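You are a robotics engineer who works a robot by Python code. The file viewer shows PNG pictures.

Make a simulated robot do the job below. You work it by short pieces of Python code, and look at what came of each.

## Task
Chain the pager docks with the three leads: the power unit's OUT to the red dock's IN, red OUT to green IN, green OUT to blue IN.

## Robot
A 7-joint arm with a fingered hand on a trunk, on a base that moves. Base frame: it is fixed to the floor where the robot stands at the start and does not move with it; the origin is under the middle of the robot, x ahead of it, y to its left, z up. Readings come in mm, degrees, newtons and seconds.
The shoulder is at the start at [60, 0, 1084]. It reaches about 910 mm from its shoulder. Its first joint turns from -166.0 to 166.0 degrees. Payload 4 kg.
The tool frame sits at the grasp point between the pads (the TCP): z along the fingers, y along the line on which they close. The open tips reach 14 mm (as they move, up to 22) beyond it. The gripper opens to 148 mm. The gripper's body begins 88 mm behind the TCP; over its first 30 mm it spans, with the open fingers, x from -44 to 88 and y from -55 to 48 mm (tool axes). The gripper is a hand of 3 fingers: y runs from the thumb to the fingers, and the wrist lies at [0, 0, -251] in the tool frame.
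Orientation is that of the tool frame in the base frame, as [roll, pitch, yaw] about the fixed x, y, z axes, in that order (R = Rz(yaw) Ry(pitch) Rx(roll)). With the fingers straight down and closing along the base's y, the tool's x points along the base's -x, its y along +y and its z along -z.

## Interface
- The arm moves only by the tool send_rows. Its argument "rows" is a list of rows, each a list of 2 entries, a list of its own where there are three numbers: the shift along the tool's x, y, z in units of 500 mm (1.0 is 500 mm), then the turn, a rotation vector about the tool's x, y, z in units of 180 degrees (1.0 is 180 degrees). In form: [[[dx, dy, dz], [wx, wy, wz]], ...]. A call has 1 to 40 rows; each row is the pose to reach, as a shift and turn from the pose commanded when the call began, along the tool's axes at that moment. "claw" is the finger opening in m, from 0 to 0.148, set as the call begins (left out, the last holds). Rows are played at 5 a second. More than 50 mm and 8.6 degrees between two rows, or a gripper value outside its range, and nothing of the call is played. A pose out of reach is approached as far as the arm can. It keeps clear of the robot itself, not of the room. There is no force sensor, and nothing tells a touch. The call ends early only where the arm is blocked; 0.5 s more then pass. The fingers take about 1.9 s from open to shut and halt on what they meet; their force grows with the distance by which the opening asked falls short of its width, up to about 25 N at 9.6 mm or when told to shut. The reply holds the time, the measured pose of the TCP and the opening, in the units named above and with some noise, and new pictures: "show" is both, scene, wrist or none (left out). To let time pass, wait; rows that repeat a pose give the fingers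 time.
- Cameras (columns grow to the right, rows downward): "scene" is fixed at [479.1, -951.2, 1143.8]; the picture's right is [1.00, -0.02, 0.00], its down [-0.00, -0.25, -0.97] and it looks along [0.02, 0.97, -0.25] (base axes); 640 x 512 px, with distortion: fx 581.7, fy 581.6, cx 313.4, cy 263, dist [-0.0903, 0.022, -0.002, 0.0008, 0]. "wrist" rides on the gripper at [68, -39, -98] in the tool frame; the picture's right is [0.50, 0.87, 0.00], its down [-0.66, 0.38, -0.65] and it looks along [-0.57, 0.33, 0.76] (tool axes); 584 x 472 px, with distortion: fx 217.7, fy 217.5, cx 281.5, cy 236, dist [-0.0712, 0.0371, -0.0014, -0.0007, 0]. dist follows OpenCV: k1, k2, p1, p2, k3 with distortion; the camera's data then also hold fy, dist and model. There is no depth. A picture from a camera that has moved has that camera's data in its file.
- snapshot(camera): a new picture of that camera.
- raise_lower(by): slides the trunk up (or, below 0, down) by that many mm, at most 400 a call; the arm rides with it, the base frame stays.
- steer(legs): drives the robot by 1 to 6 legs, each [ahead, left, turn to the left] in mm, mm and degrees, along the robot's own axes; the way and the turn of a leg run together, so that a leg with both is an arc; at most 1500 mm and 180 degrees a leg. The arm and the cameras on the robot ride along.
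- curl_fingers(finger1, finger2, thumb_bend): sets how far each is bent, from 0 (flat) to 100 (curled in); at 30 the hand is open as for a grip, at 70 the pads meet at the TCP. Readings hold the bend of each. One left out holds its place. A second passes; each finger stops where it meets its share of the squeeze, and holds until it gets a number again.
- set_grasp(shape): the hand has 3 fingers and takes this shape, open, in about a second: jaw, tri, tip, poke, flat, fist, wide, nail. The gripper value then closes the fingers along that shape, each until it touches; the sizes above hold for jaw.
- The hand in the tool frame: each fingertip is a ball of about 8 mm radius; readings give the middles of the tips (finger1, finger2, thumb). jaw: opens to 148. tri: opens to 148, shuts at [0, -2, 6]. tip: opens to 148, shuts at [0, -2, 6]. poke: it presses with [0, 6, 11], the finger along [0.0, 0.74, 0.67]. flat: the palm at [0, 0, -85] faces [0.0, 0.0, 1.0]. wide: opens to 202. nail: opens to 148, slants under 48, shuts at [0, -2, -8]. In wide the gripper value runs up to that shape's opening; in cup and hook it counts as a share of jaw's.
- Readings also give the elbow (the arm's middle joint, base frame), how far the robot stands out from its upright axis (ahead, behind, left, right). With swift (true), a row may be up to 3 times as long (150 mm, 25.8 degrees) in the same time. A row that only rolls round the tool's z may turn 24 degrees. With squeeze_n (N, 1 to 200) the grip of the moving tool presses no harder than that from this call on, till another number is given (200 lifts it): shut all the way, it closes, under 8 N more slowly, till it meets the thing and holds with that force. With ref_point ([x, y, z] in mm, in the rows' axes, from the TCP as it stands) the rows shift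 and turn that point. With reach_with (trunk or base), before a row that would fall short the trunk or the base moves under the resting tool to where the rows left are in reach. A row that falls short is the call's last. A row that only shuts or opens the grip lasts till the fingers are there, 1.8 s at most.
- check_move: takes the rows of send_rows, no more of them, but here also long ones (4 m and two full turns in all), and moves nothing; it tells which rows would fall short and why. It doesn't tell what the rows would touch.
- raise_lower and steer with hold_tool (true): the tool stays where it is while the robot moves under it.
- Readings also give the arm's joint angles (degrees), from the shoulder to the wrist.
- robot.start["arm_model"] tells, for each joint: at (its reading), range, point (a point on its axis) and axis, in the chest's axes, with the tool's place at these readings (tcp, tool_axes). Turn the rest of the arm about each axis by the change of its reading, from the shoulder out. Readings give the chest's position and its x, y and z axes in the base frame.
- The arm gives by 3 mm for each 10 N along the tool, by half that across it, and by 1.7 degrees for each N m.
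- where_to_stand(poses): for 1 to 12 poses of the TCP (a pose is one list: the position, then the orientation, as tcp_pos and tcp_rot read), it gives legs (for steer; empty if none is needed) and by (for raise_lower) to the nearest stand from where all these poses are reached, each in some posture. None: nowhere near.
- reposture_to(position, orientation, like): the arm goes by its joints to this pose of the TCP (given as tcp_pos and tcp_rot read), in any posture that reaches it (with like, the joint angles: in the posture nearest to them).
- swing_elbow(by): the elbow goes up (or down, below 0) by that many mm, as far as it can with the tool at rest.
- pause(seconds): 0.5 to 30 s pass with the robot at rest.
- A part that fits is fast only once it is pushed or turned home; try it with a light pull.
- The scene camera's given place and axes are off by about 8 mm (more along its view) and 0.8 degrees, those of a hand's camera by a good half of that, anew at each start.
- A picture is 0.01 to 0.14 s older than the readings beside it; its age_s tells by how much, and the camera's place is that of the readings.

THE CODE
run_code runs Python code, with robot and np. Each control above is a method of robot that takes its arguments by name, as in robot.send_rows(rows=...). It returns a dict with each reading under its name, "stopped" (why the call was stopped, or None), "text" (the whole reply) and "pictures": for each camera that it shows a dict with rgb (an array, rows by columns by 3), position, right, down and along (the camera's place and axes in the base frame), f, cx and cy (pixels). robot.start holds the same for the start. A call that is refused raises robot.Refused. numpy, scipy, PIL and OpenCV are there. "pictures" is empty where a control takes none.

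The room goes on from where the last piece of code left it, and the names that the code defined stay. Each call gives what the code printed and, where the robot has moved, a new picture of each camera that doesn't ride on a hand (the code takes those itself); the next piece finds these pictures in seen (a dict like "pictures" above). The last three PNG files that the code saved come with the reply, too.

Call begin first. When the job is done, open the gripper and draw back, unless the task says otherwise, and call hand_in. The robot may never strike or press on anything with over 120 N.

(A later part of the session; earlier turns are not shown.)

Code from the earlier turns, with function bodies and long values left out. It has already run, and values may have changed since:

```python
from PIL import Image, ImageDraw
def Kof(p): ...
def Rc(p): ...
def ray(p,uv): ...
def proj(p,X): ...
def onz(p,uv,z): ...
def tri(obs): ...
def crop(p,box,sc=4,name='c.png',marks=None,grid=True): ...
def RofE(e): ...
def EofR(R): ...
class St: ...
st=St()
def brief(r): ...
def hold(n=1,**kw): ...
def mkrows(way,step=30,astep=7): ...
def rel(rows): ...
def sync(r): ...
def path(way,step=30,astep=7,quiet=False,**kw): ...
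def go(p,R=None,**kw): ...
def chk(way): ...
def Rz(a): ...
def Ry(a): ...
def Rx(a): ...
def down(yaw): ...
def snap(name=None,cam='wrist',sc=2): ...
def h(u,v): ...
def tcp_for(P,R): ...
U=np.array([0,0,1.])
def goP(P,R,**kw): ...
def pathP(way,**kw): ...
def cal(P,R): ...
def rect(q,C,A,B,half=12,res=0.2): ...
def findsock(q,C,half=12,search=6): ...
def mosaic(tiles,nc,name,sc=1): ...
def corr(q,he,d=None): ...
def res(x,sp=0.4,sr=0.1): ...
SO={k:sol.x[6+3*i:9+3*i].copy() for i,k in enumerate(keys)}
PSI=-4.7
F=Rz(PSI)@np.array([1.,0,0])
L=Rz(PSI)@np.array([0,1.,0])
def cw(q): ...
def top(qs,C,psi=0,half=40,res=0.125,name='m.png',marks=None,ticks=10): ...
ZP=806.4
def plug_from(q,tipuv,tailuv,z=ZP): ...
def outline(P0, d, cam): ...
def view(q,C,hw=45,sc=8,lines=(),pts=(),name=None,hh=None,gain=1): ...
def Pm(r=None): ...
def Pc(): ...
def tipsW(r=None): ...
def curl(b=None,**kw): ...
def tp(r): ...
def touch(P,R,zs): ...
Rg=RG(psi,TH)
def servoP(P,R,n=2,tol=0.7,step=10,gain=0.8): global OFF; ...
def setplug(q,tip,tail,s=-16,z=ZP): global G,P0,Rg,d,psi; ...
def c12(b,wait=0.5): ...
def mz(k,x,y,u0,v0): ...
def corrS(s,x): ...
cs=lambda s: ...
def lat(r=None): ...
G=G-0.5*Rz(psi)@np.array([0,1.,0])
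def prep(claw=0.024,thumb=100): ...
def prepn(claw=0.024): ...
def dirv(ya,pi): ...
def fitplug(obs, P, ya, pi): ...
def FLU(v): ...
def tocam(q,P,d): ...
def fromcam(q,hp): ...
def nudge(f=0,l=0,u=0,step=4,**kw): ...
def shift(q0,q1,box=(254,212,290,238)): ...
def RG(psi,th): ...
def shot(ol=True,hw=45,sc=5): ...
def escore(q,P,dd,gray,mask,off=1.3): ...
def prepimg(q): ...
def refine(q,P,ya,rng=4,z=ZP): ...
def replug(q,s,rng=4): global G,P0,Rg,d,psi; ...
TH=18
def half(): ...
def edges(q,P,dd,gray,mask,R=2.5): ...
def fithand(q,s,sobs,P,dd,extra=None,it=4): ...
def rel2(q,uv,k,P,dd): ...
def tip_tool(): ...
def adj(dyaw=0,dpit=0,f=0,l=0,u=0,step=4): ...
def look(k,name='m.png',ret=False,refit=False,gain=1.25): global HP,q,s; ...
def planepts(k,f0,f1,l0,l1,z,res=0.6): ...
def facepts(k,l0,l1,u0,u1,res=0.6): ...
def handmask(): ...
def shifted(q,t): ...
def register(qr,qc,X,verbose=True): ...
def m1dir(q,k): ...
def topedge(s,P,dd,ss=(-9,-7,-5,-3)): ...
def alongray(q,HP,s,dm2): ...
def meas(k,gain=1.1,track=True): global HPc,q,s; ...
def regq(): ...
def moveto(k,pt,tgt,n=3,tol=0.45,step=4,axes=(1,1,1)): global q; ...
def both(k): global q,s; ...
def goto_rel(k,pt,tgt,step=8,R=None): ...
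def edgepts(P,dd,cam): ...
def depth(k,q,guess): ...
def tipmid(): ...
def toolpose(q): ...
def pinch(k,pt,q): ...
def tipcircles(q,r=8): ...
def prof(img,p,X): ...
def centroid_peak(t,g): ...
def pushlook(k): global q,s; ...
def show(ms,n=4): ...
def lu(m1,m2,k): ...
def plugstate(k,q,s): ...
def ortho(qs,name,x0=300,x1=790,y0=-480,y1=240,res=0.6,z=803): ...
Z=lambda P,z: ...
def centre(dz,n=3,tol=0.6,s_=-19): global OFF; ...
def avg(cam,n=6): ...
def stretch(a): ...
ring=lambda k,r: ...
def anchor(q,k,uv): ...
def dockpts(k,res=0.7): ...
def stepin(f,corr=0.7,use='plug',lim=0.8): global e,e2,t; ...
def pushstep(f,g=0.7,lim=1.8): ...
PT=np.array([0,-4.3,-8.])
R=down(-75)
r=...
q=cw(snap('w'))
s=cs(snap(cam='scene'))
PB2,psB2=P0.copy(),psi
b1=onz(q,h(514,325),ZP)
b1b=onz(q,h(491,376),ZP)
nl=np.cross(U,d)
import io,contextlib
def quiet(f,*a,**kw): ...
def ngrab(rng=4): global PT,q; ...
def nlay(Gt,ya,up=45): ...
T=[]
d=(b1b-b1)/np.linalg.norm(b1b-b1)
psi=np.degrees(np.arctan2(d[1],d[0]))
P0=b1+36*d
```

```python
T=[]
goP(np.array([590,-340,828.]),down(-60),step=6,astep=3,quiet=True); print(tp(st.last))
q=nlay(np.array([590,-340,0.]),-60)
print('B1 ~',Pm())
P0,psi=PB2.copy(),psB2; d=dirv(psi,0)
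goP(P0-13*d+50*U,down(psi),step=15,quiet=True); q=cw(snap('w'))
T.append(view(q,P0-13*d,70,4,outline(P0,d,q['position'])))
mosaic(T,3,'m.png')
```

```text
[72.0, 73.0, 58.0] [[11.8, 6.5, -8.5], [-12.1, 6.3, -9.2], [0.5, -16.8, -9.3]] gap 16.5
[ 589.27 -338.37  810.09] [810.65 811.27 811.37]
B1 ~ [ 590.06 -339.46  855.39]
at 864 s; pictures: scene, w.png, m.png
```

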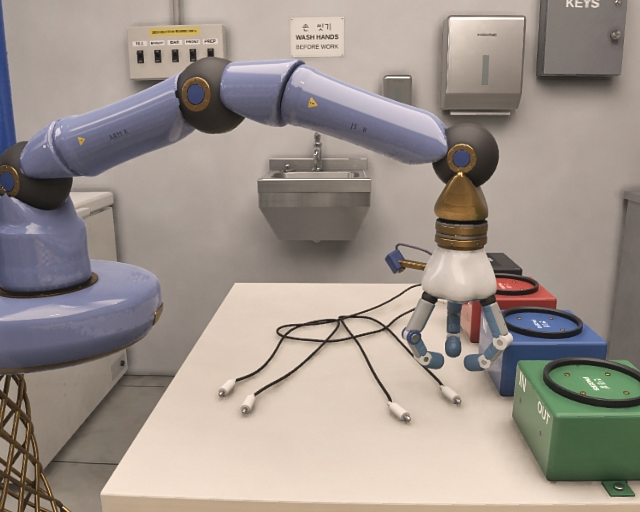

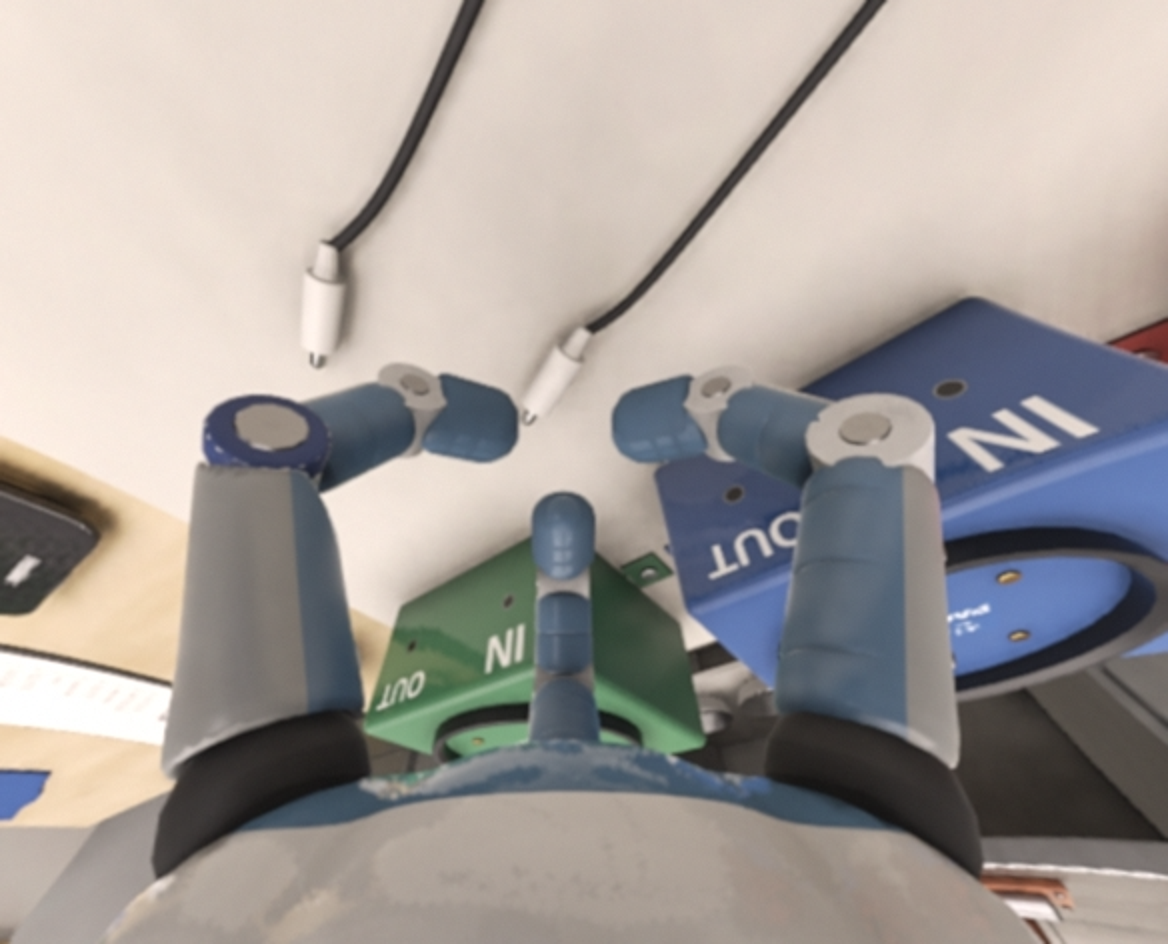

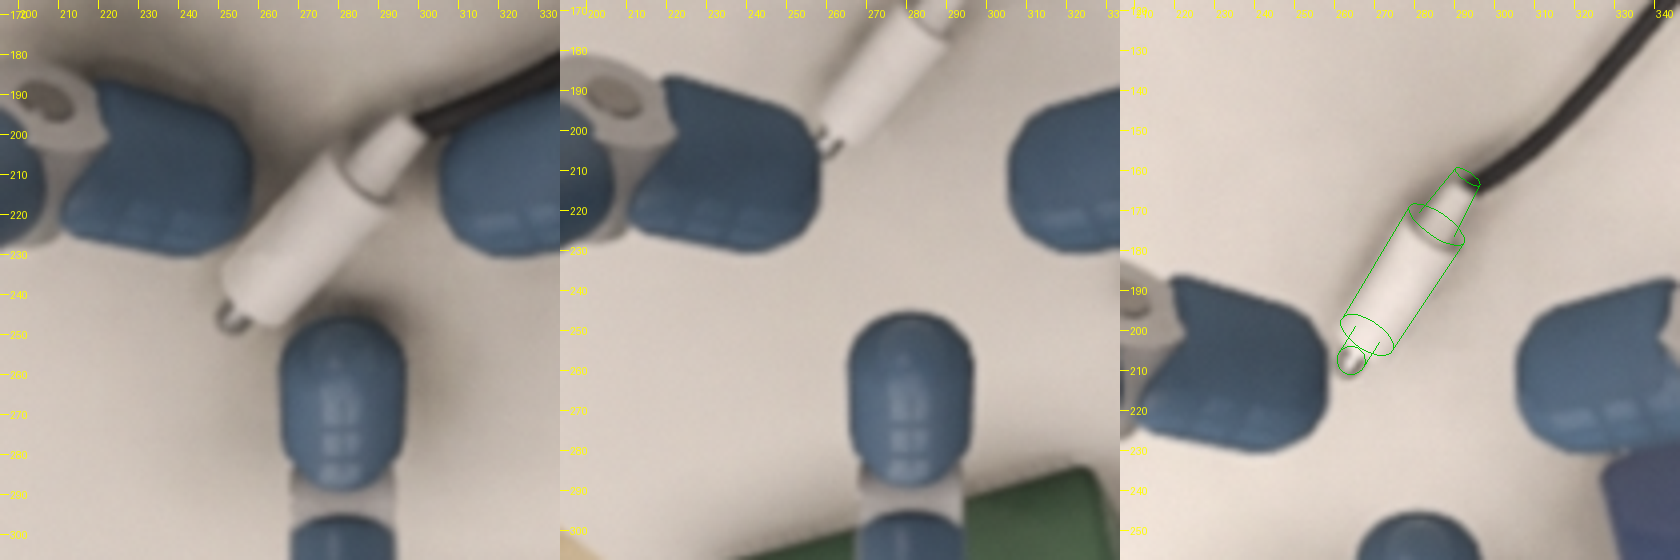

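```python
s=cs(snap(cam='scene')); p,R=toolpose(q)
lines=[]
for ang in (30,150,270):
    u_=np.array([np.cos(np.radians(ang)),np.sin(np.radians(ang)),0])
    for r_ in (50,60,70):
        lines.append(np.array([p+R@(u_*r_+np.array([0,0,z])) for z in (-30,-60)]))
view(s,p+40*U,75,6,lines,name='m.png')
cg=SO['gI']+29*L; cb=SO['bO']-29*L
u_=R@np.array([np.cos(np.radians(150)),np.sin(np.radians(150)),0]); print(p,u_,cg,(cg-p)@u_,np.cross(u_,cg-p)[2])
```

```text
[ 661.06 -298.63  847.93] [ 0.73 -0.68 -0.  ] [ 716.03 -353.24  838.8 ] 77.46118525498389 -2.839662799283836
at 864 s; pictures: m.png
```

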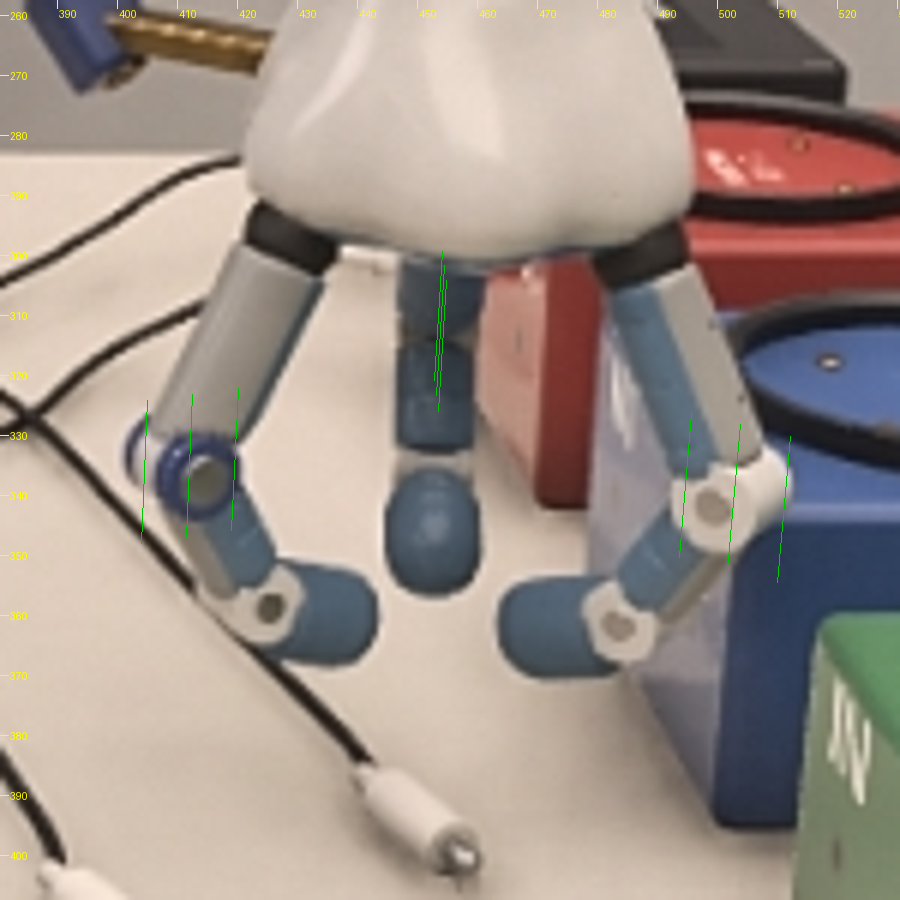

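```python
T=[]; ngrab(2); mosaic(T,2,'m.png')
```

```text
refine: moved [ 2.67 -0.68  0.  ] dyaw -0.1 score 20.3
plug [ 664.45 -313.36  806.4 ] -73.0
  err [ 1.11  1.08 -0.18] psi -73.6
[ 1.4  -0.98  3.58] [810.41 809.37 810.12]
[73.0, 73.0, 59.0] [[10.9, 6.8, -8.9], [-9.9, 6.0, -8.6], [0.0, -15.3, -8.5]] gap 13.9
[73.0, 73.0, 59.0] [[10.9, 6.8, -8.9], [-10.1, 6.1, -9.1], [0.0, -15.3, -8.5]] gap 13.7
at 872 s; pictures: scene, m.png
```

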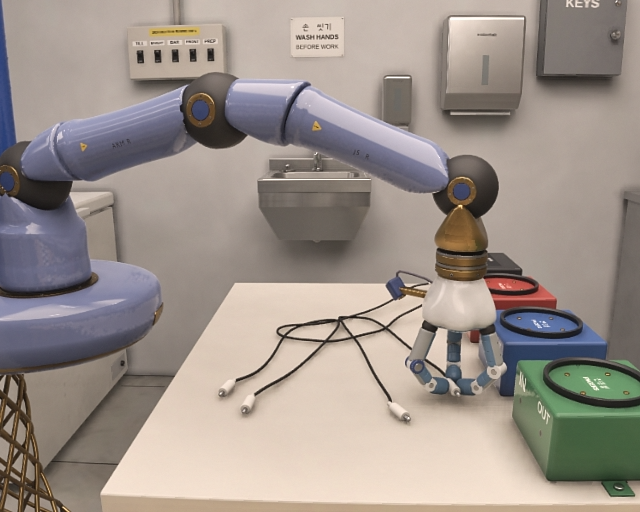

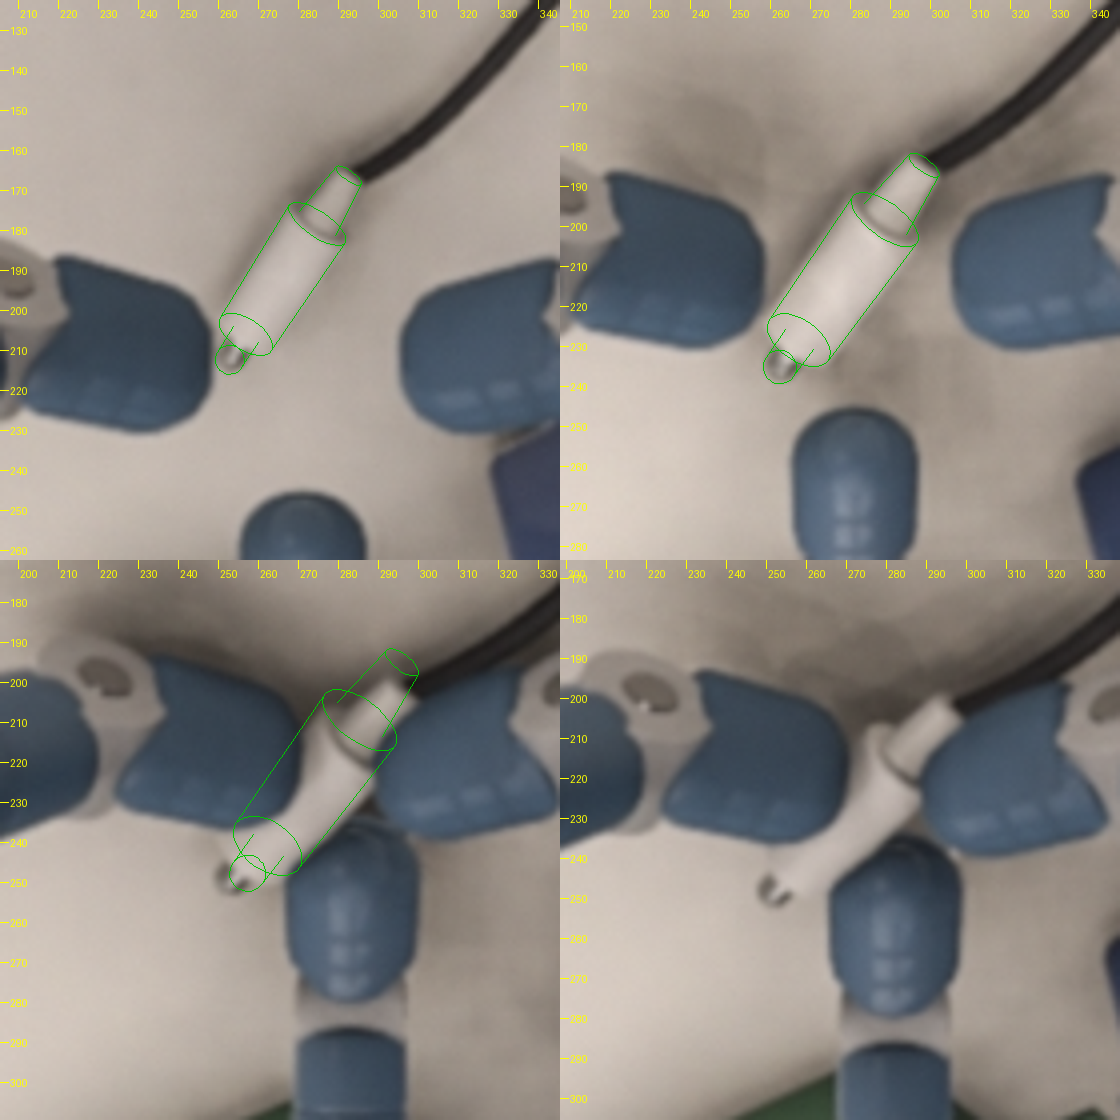

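```python
T=[]
sv=lambda: T.append(view(cs(snap(cam='scene')),np.array([560,-150,830.]),150,3,hh=85))
pathP([(np.array([620,-295,832.]),down(-70)),(np.array([540,-255,835.]),down(-45))],step=10,astep=4,quiet=True); print(tp(st.last)); sv()
pathP([(np.array([540,-190,835.]),down(-5)),(np.array([590,-125,835.]),down(15))],step=10,astep=4,quiet=True); print(tp(st.last)); sv()
Gt=SO['rO']-66*F
pathP([(Z(Gt,835),down(PSI+8))],step=8,astep=4,quiet=True); print(tp(st.last)); sv()
mosaic(T,2,'m.png'); q=cw(snap('w'))
```

```text
[73.0, 73.0, 59.0] [[11.0, 6.2, -9.7], [-10.5, 6.1, -9.1], [-0.7, -16.1, -8.1]] gap 13.8
[73.0, 73.0, 59.0] [[11.0, 6.2, -9.7], [-10.5, 6.1, -9.1], [0.2, -15.8, -8.5]] gap 13.9
[73.0, 73.0, 59.0] [[11.0, 6.2, -9.7], [-10.5, 6.1, -9.1], [0.2, -15.8, -8.5]] gap 13.9
at 882 s; pictures: scene, m.png, w.png
```

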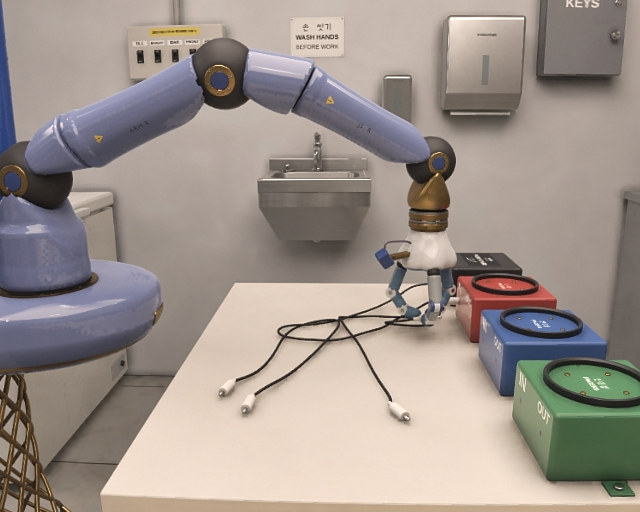

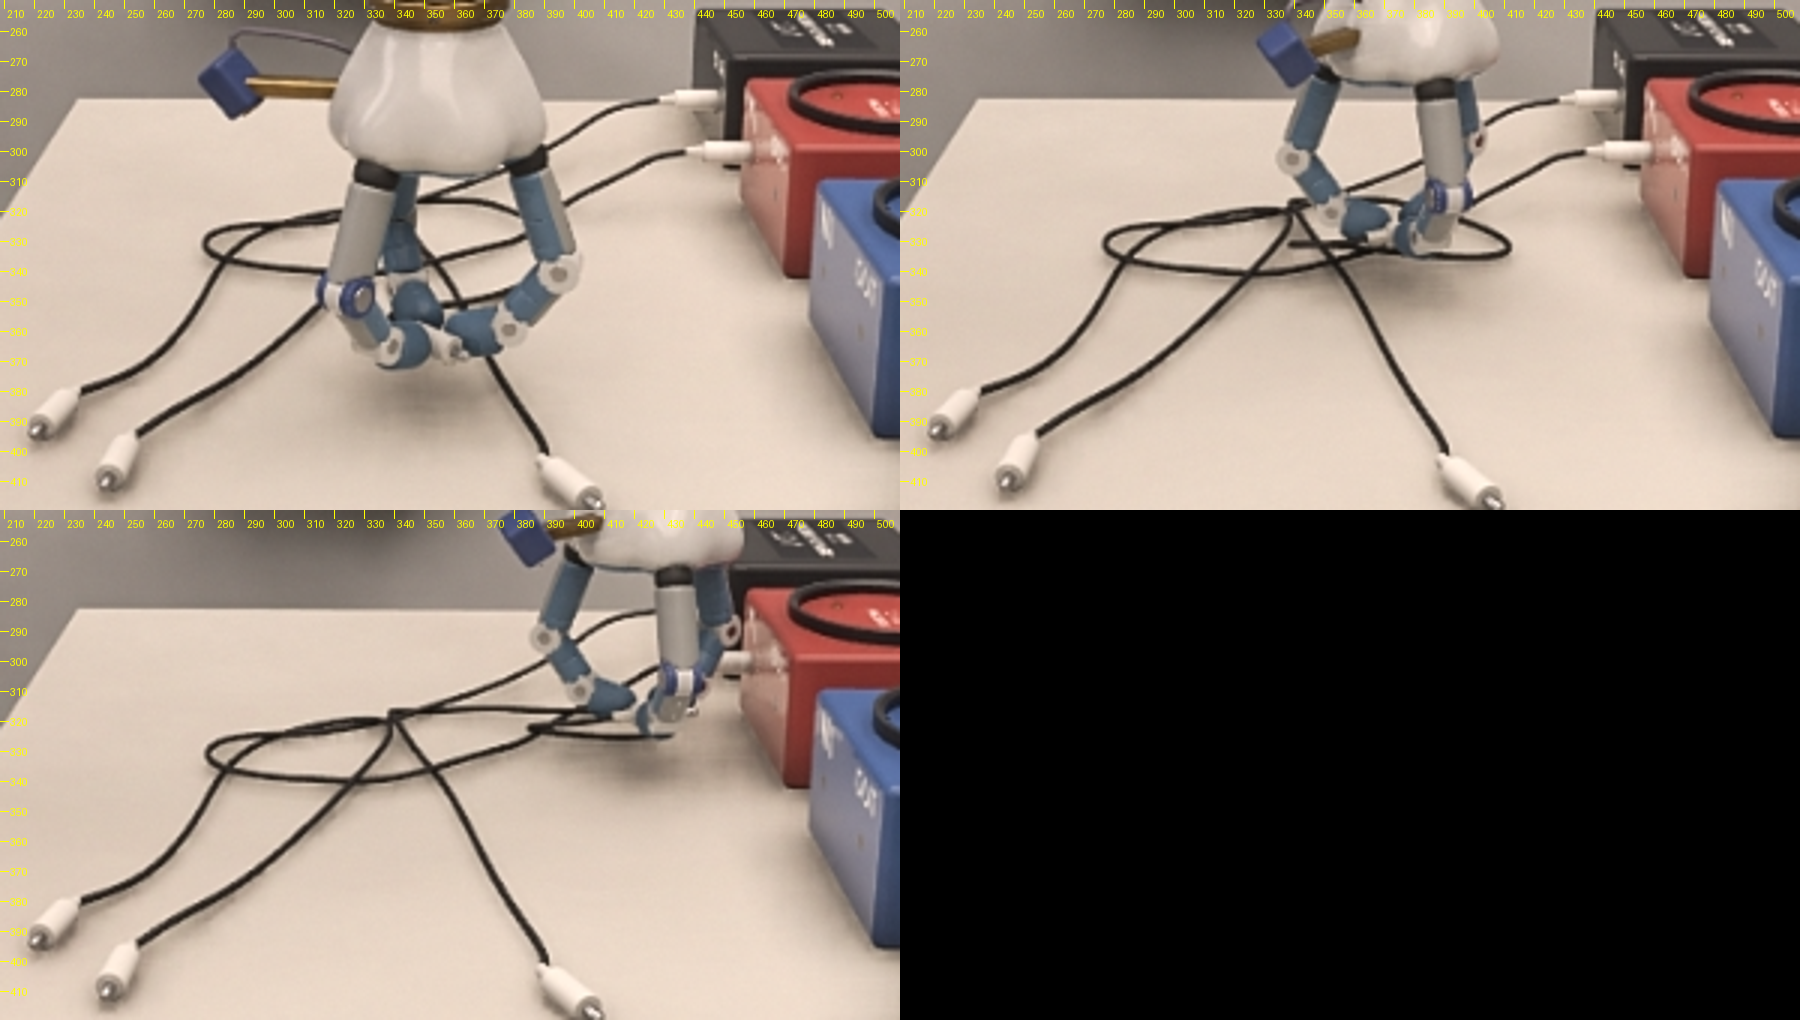

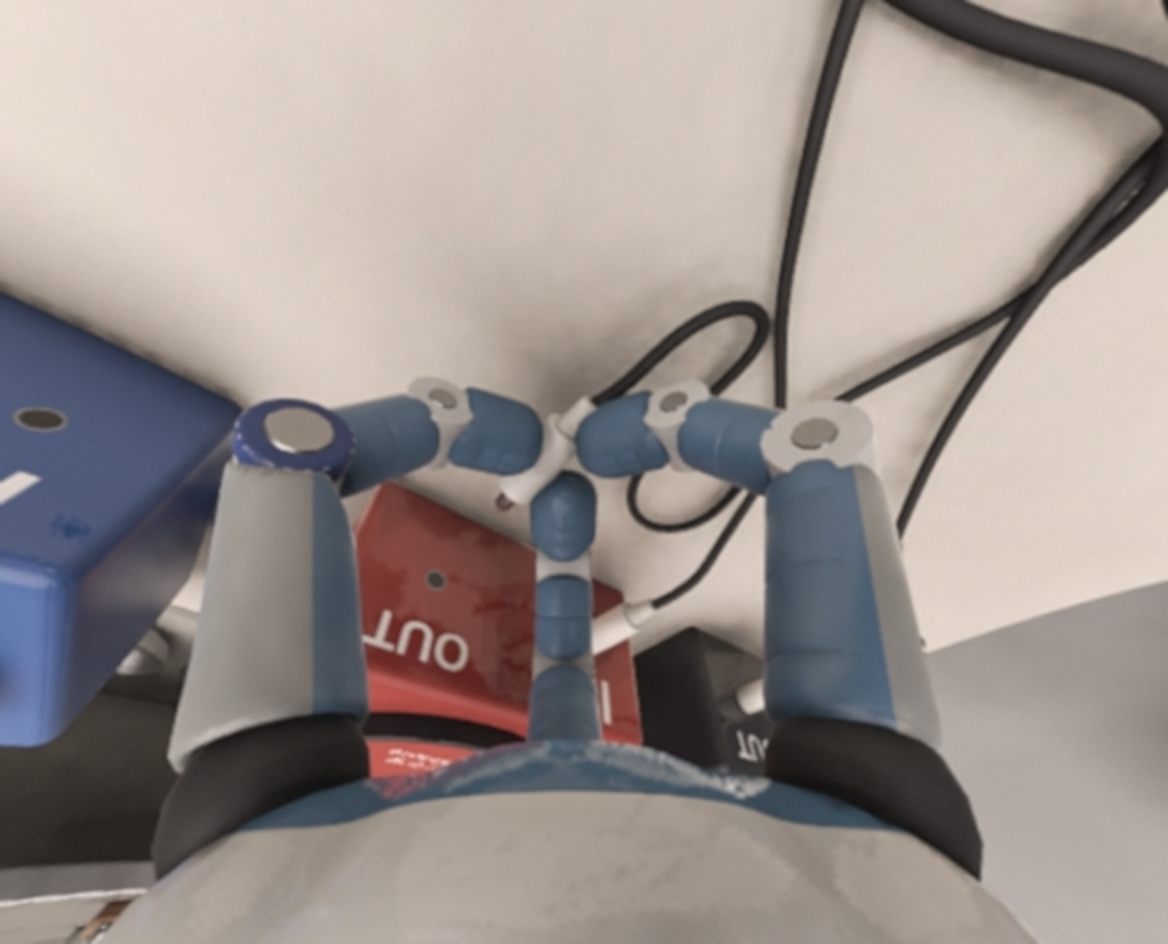

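```python
for uv,z in (((632,490),803),((670,528),803),((735,500),803),((720,380),806),((765,320),815),((700,315),825),((600,398),833)):
    print(uv,FLU(onz(q,h(*uv),z)-SO['rO']))
print(FLU(Pm()-SO['rO']))
s=cs(snap(cam='scene'))
for uv in ((433,324.5),(410,325),(390,322),(408,316)): print(uv,FLU(onz(s,uv,803)-SO['rO']))
```

```text
(632, 490) [-53.21  48.55 -35.35]
(670, 528) [-47.13  77.22 -35.35]
(735, 500) [-75.08  85.57 -35.35]
(720, 380) [-106.55   34.83  -32.35]
(765, 320) [-127.32   23.96  -23.35]
(700, 315) [-118.27    4.46  -13.35]
(600, 398) [-89.43  -2.7   -5.35]
[-67.18  -0.37  -3.97]
(433, 324.5) [-45.5   47.94 -35.35]
(410, 325) [-84.48  44.64 -35.35]
(390, 322) [-116.9    58.55  -35.35]
(408, 316) [-82.98  90.14 -35.35]
at 882 s; pictures: none, as the robot has not moved
```

```python
T=[]; k='rO'
Gt=SO[k]-65*F-5*L
q=nlay(Gt,PSI+14)
mosaic(T,2,'m.png'); q=cw(snap('w'))
```

```text
[673.4  -90.27 811.08] [812.84 812.2  811.55]
at 888 s; pictures: scene, m.png, w.png
```

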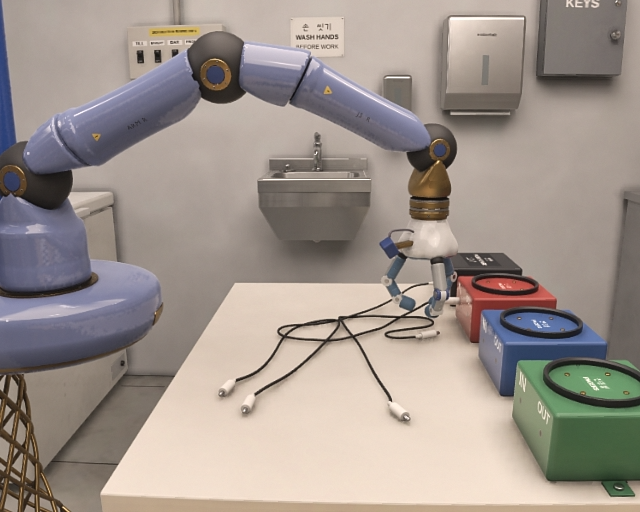

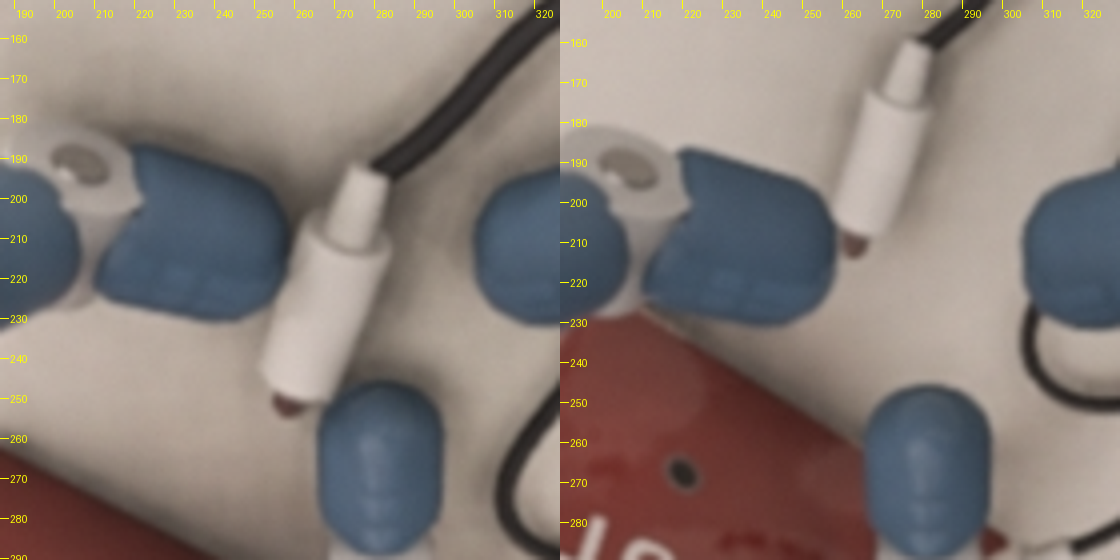

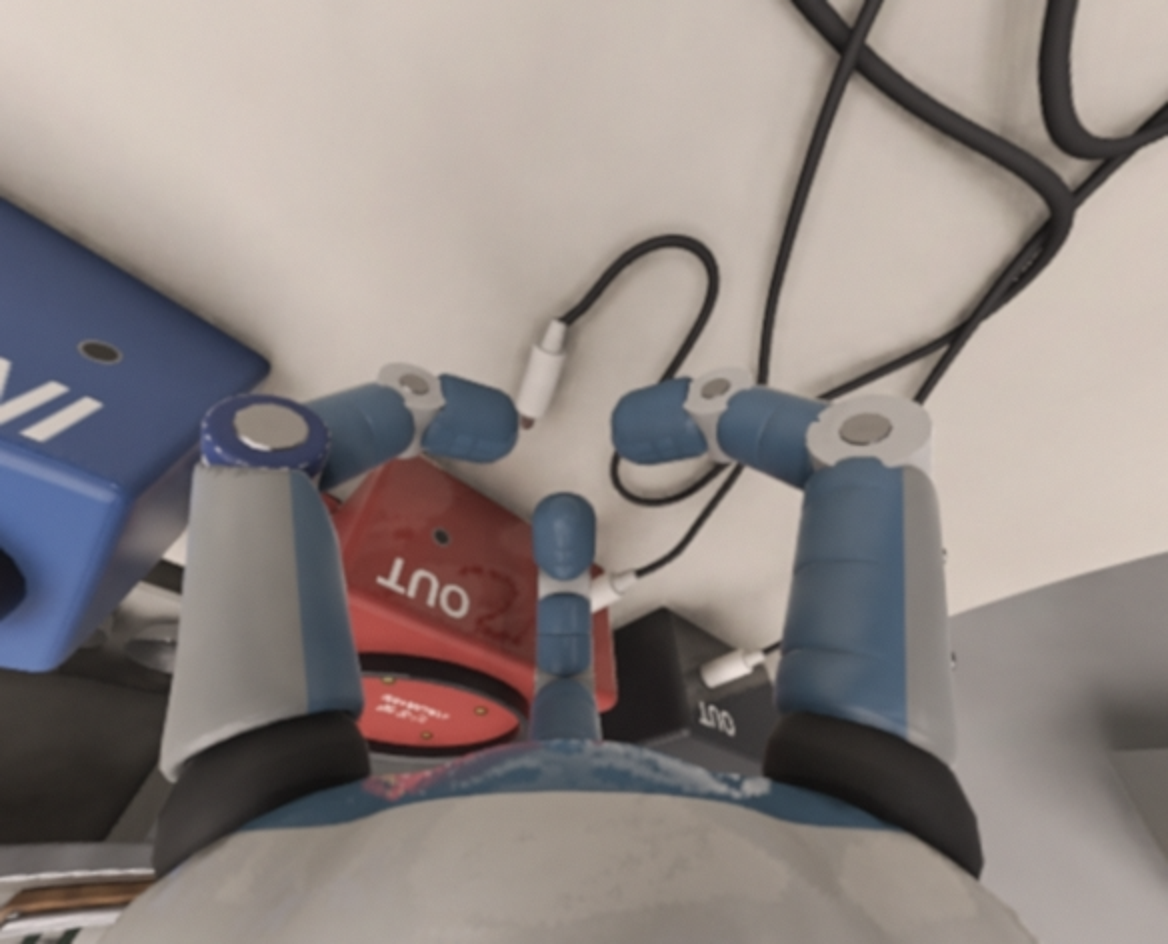

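```python
setplug(q,h(527,423),h(559,322),-19); replug(q,-19,4); print(FLU(P0-SO[k]))
goP(np.array([600,-80,950.]),st.R,step=25,quiet=True)
r=robot.steer(legs=[[0,75,0]]); sync(r); print(r['robot x, y, heading'],r['stopped'])
prepn(0.027)
PT=np.array([0,7,-4.5])
R=RG(psi,TH); p=tcp_for(np.array([620,-90,940.]),R)
r=robot.reposture_to(position=list(p),orientation=list(EofR(R)),like=[-20,50,-40,95,55,40,120]); sync(r); brief(r)
chk([(tcp_for(G+40*U,R),R),(tcp_for(G,R),R),(tcp_for(SO[k]-15*F,RG(PSI,TH)),RG(PSI,TH))])
T=[]
goP(G+70*U-10*F,Rg,step=20); hold(1)
q=cw(snap('w')); replug(q,-19,4); T.append(view(q,P0-10*d,60,5,outline(P0,d,q['position']),pts=[SO[k]]))
p,R=toolpose(q); go(st.p+st.R@PT+(G+20*U-(p+R@PT))-Rg@PT,Rg,step=10,quiet=True)
q=centre(12); T.append(view(q,P0-10*d,60,5,outline(P0,d,q['position'])))
mosaic(T,2,'m.png')
```

```text
len 42.29073641915851
plug [690.14 -89.68 806.4 ] 21.6
refine: moved [-0.08 -0.07  0.  ] dyaw 0.8 score 25.0
plug [690.06 -89.75 806.4 ] 22.5
[-48.67  -1.18 -31.95]
[12.4, 7.8, 0.3] None
nail [68.0, 68.0, 56.0] [[17.4, 11.6, -8.5], [-18.1, 11.1, -7.9], [-0.4, -21.0, -7.7]] gap 26.1
prep [68.0, 68.0, 100.0] [[17.4, 11.6, -8.5], [-18.1, 11.1, -7.9], [-0.2, 28.7, -38.0]] gap 24.5
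t 904.5 pos [628.5, -87.5, 938.5] rot [-162.1, 0.0, -67.5] gap 24.1 stop None J [-10.0, 37.5, -35.8, 90.6, 43.1, 50.9, 114.4]
every row is in reach
fingertips at the last pose, as now bent (base frame): [[716.0, -108.0, 840.0], [719.0, -72.0, 840.0], [693.0, -88.0, 863.0]]
at [669.6, -93.3, 873.2] [-162.1, 0.0, -67.5] err [-0.37 -0.19 -1.08] 0.11 gap 25.0 J [-5.5, 48.9, -31.7, 81.3, 47.3, 48.8, 113.5]
refine: moved [-3.08  1.34  0.  ] dyaw -1.5 score 25.8
plug [686.98 -88.41 806.4 ] 20.9
  err [ 0.43 -0.25 -8.83] psi 20.9
  err [-0.53 -0.02 -0.68] psi 21.4
  err [ 0.41 -0.75 -0.12] psi 21.2
at 911 s; pictures: scene, w.png, m.png
```

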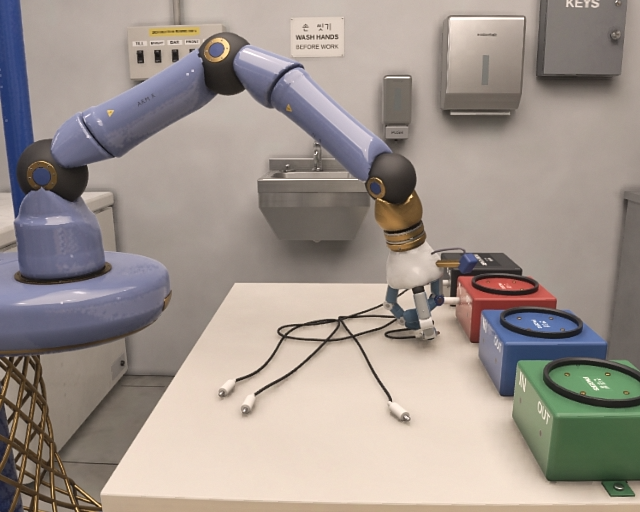

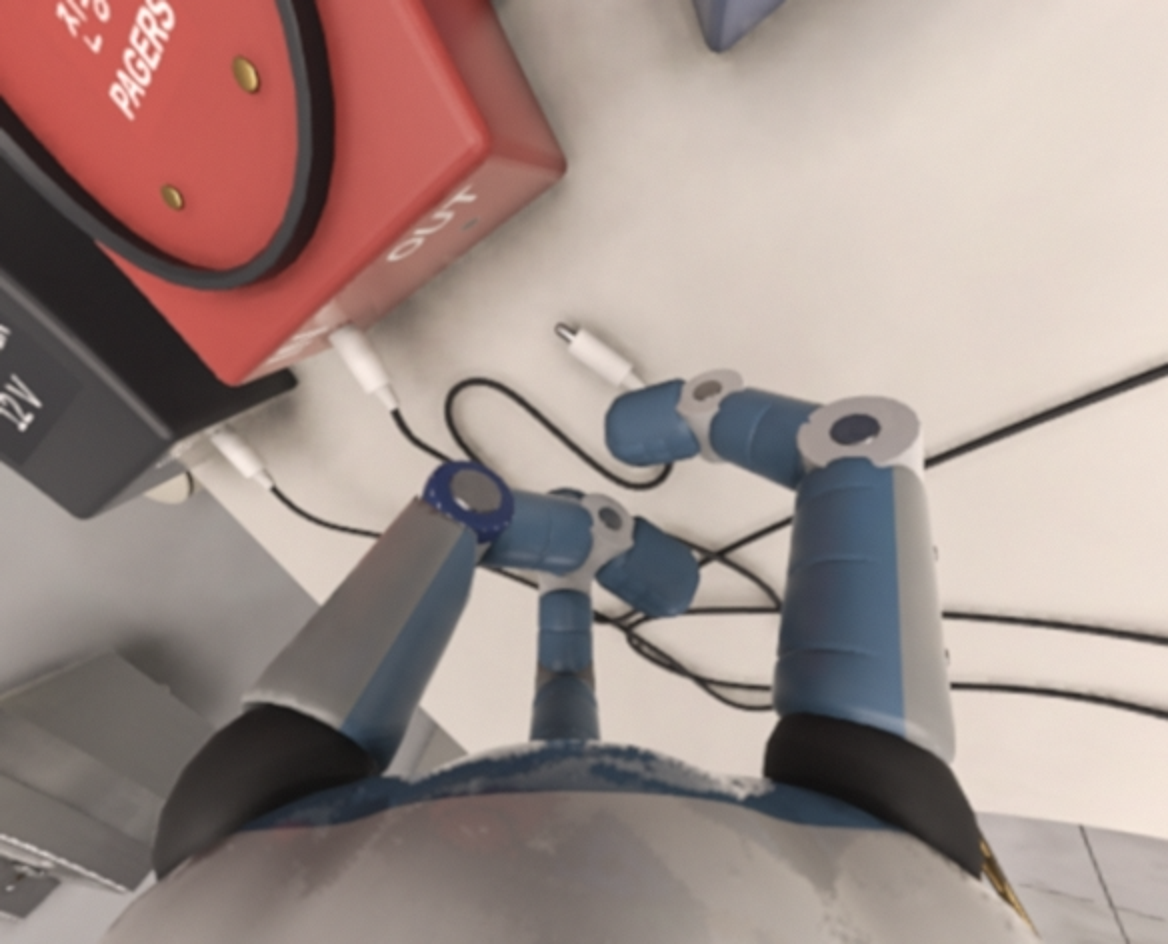

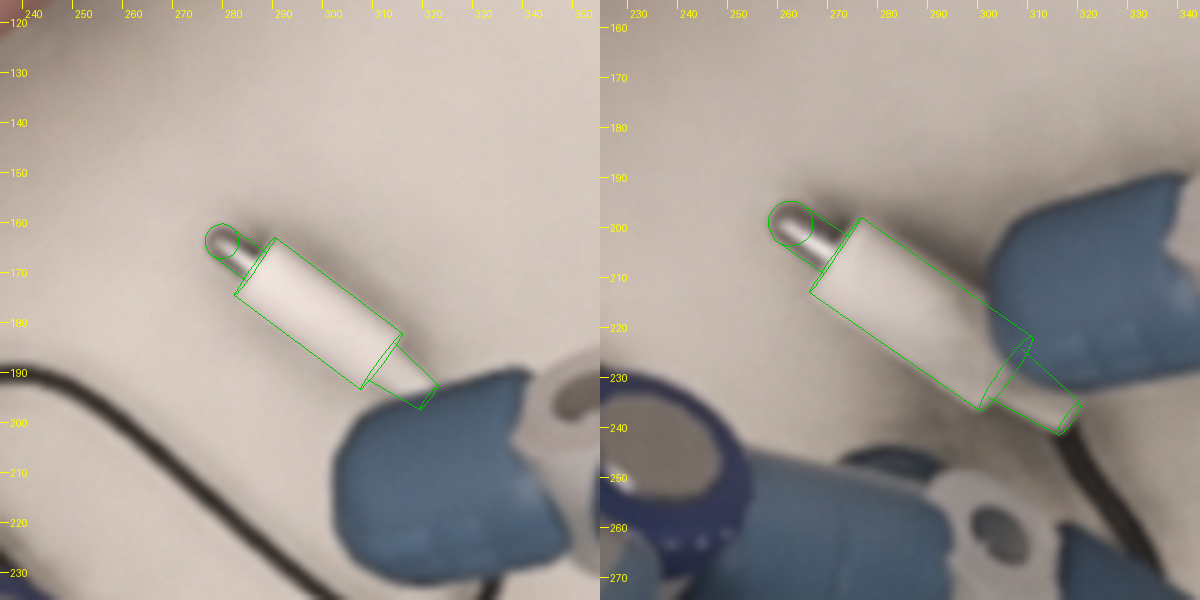

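```python
def pinchup():
    go(st.p-9.4*U,quiet=True,step=3); hold(1,squeeze_n=7.9); print(Pm()-G,tipsW()[:,2]); shot()
    c12(86,1.0); shot(); print(lat())
    go(st.p+1.4*U,quiet=True); c12(90); shot(); print(lat())
    go(st.p+2*U,quiet=True); c12(90); shot(); print(lat())
    go(st.p+8*U,quiet=True,step=2); shot(); print(lat())
    s=cs(snap(cam='scene')); T.append(view(s,P0-13*d,25,9))
    mosaic(T,3,'m.png')
T=[]; pinchup()
```

```text
[ 2.52 -1.36  3.93] [812.78 812.24 836.92]
c 86 [71.0, 71.0, 100.0] [[11.9, 5.4, -4.5], [-12.0, 6.1, -3.7]] [811.26 810.2 ]
half 11.9 lat -1.3 -0.7 z -4.5 -3.7
c 90 [71.0, 71.0, 100.0] [[10.4, 4.8, -1.4], [-12.4, 5.1, -3.0]] [810.69 812.04]
half 11.4 lat -1.0 -1.8 z -1.4 -3.0
c 90 [71.0, 71.0, 100.0] [[11.0, 3.5, -1.7], [-12.4, 4.0, -2.6]] [811.98 812.6 ]
half 11.7 lat -2.5 -2.7 z -1.7 -2.6
half 11.7 lat -2.5 -2.7 z -1.7 -2.6
at 919 s; pictures: scene, m.png
```

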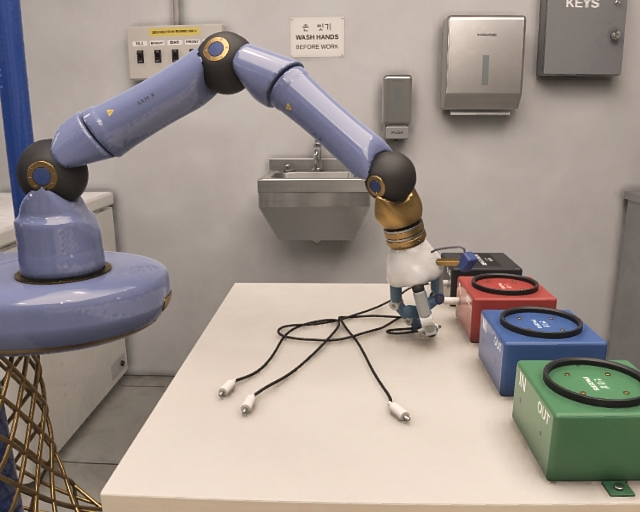

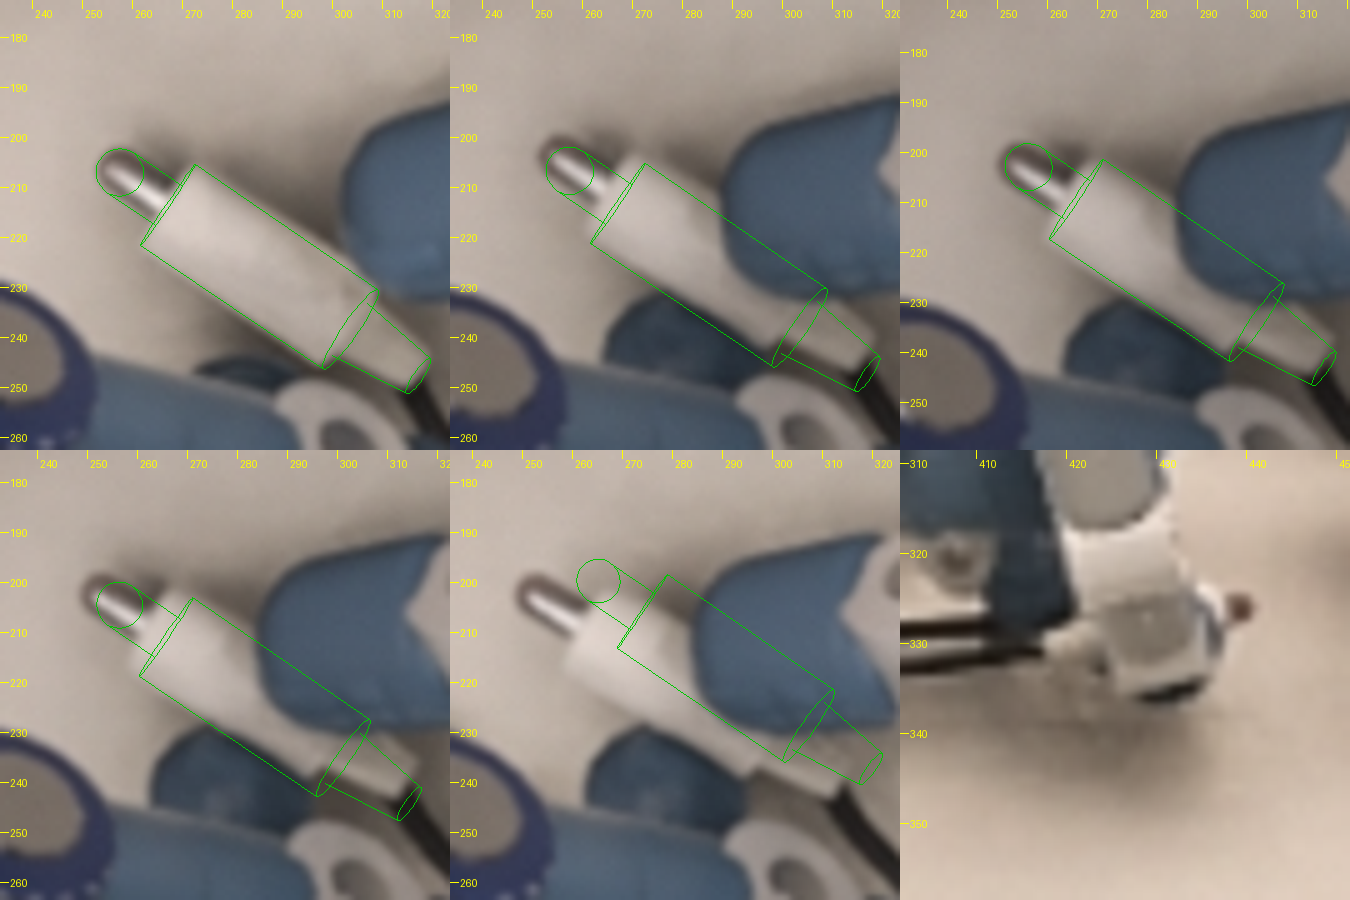

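```python
PT=np.array([0,5.2,-2.]); R=RG(PSI,TH)
pathP([(SO[k]-(25+9.5+20)*F+2*U,R)],step=2.5,astep=1.5,quiet=False); hold(2); print(lat())
q=avg('wrist',4); s=avg('scene',5)
uv,sc_,im=findsock(q,SO[k]); print(uv,sc_,proj(q,SO[k]),proj(s,SO[k]))
mosaic([view(q,SO[k]-25*F,56,8,pts=[SO[k]]),view(s,SO[k]-30*F,32,14,pts=[SO[k]])],2,'m.png')
Image.fromarray(q['rgb']).resize((1168,944),Image.BICUBIC).save('w.png')
```

```text
at [688.9, -87.6, 839.7] [-162.0, 0.0, -94.4] err [-0.99  0.95 -0.36] 0.3 gap 33.2 J [-13.8, 55.3, -38.9, 80.8, 50.8, 42.1, 142.6]
half 11.7 lat -2.5 -2.7 z -1.7 -2.6
[210.98 171.25] 15.893072 [210.01 170.57] [467.26 314.18]
at 924 s; pictures: scene, m.png, w.png
```

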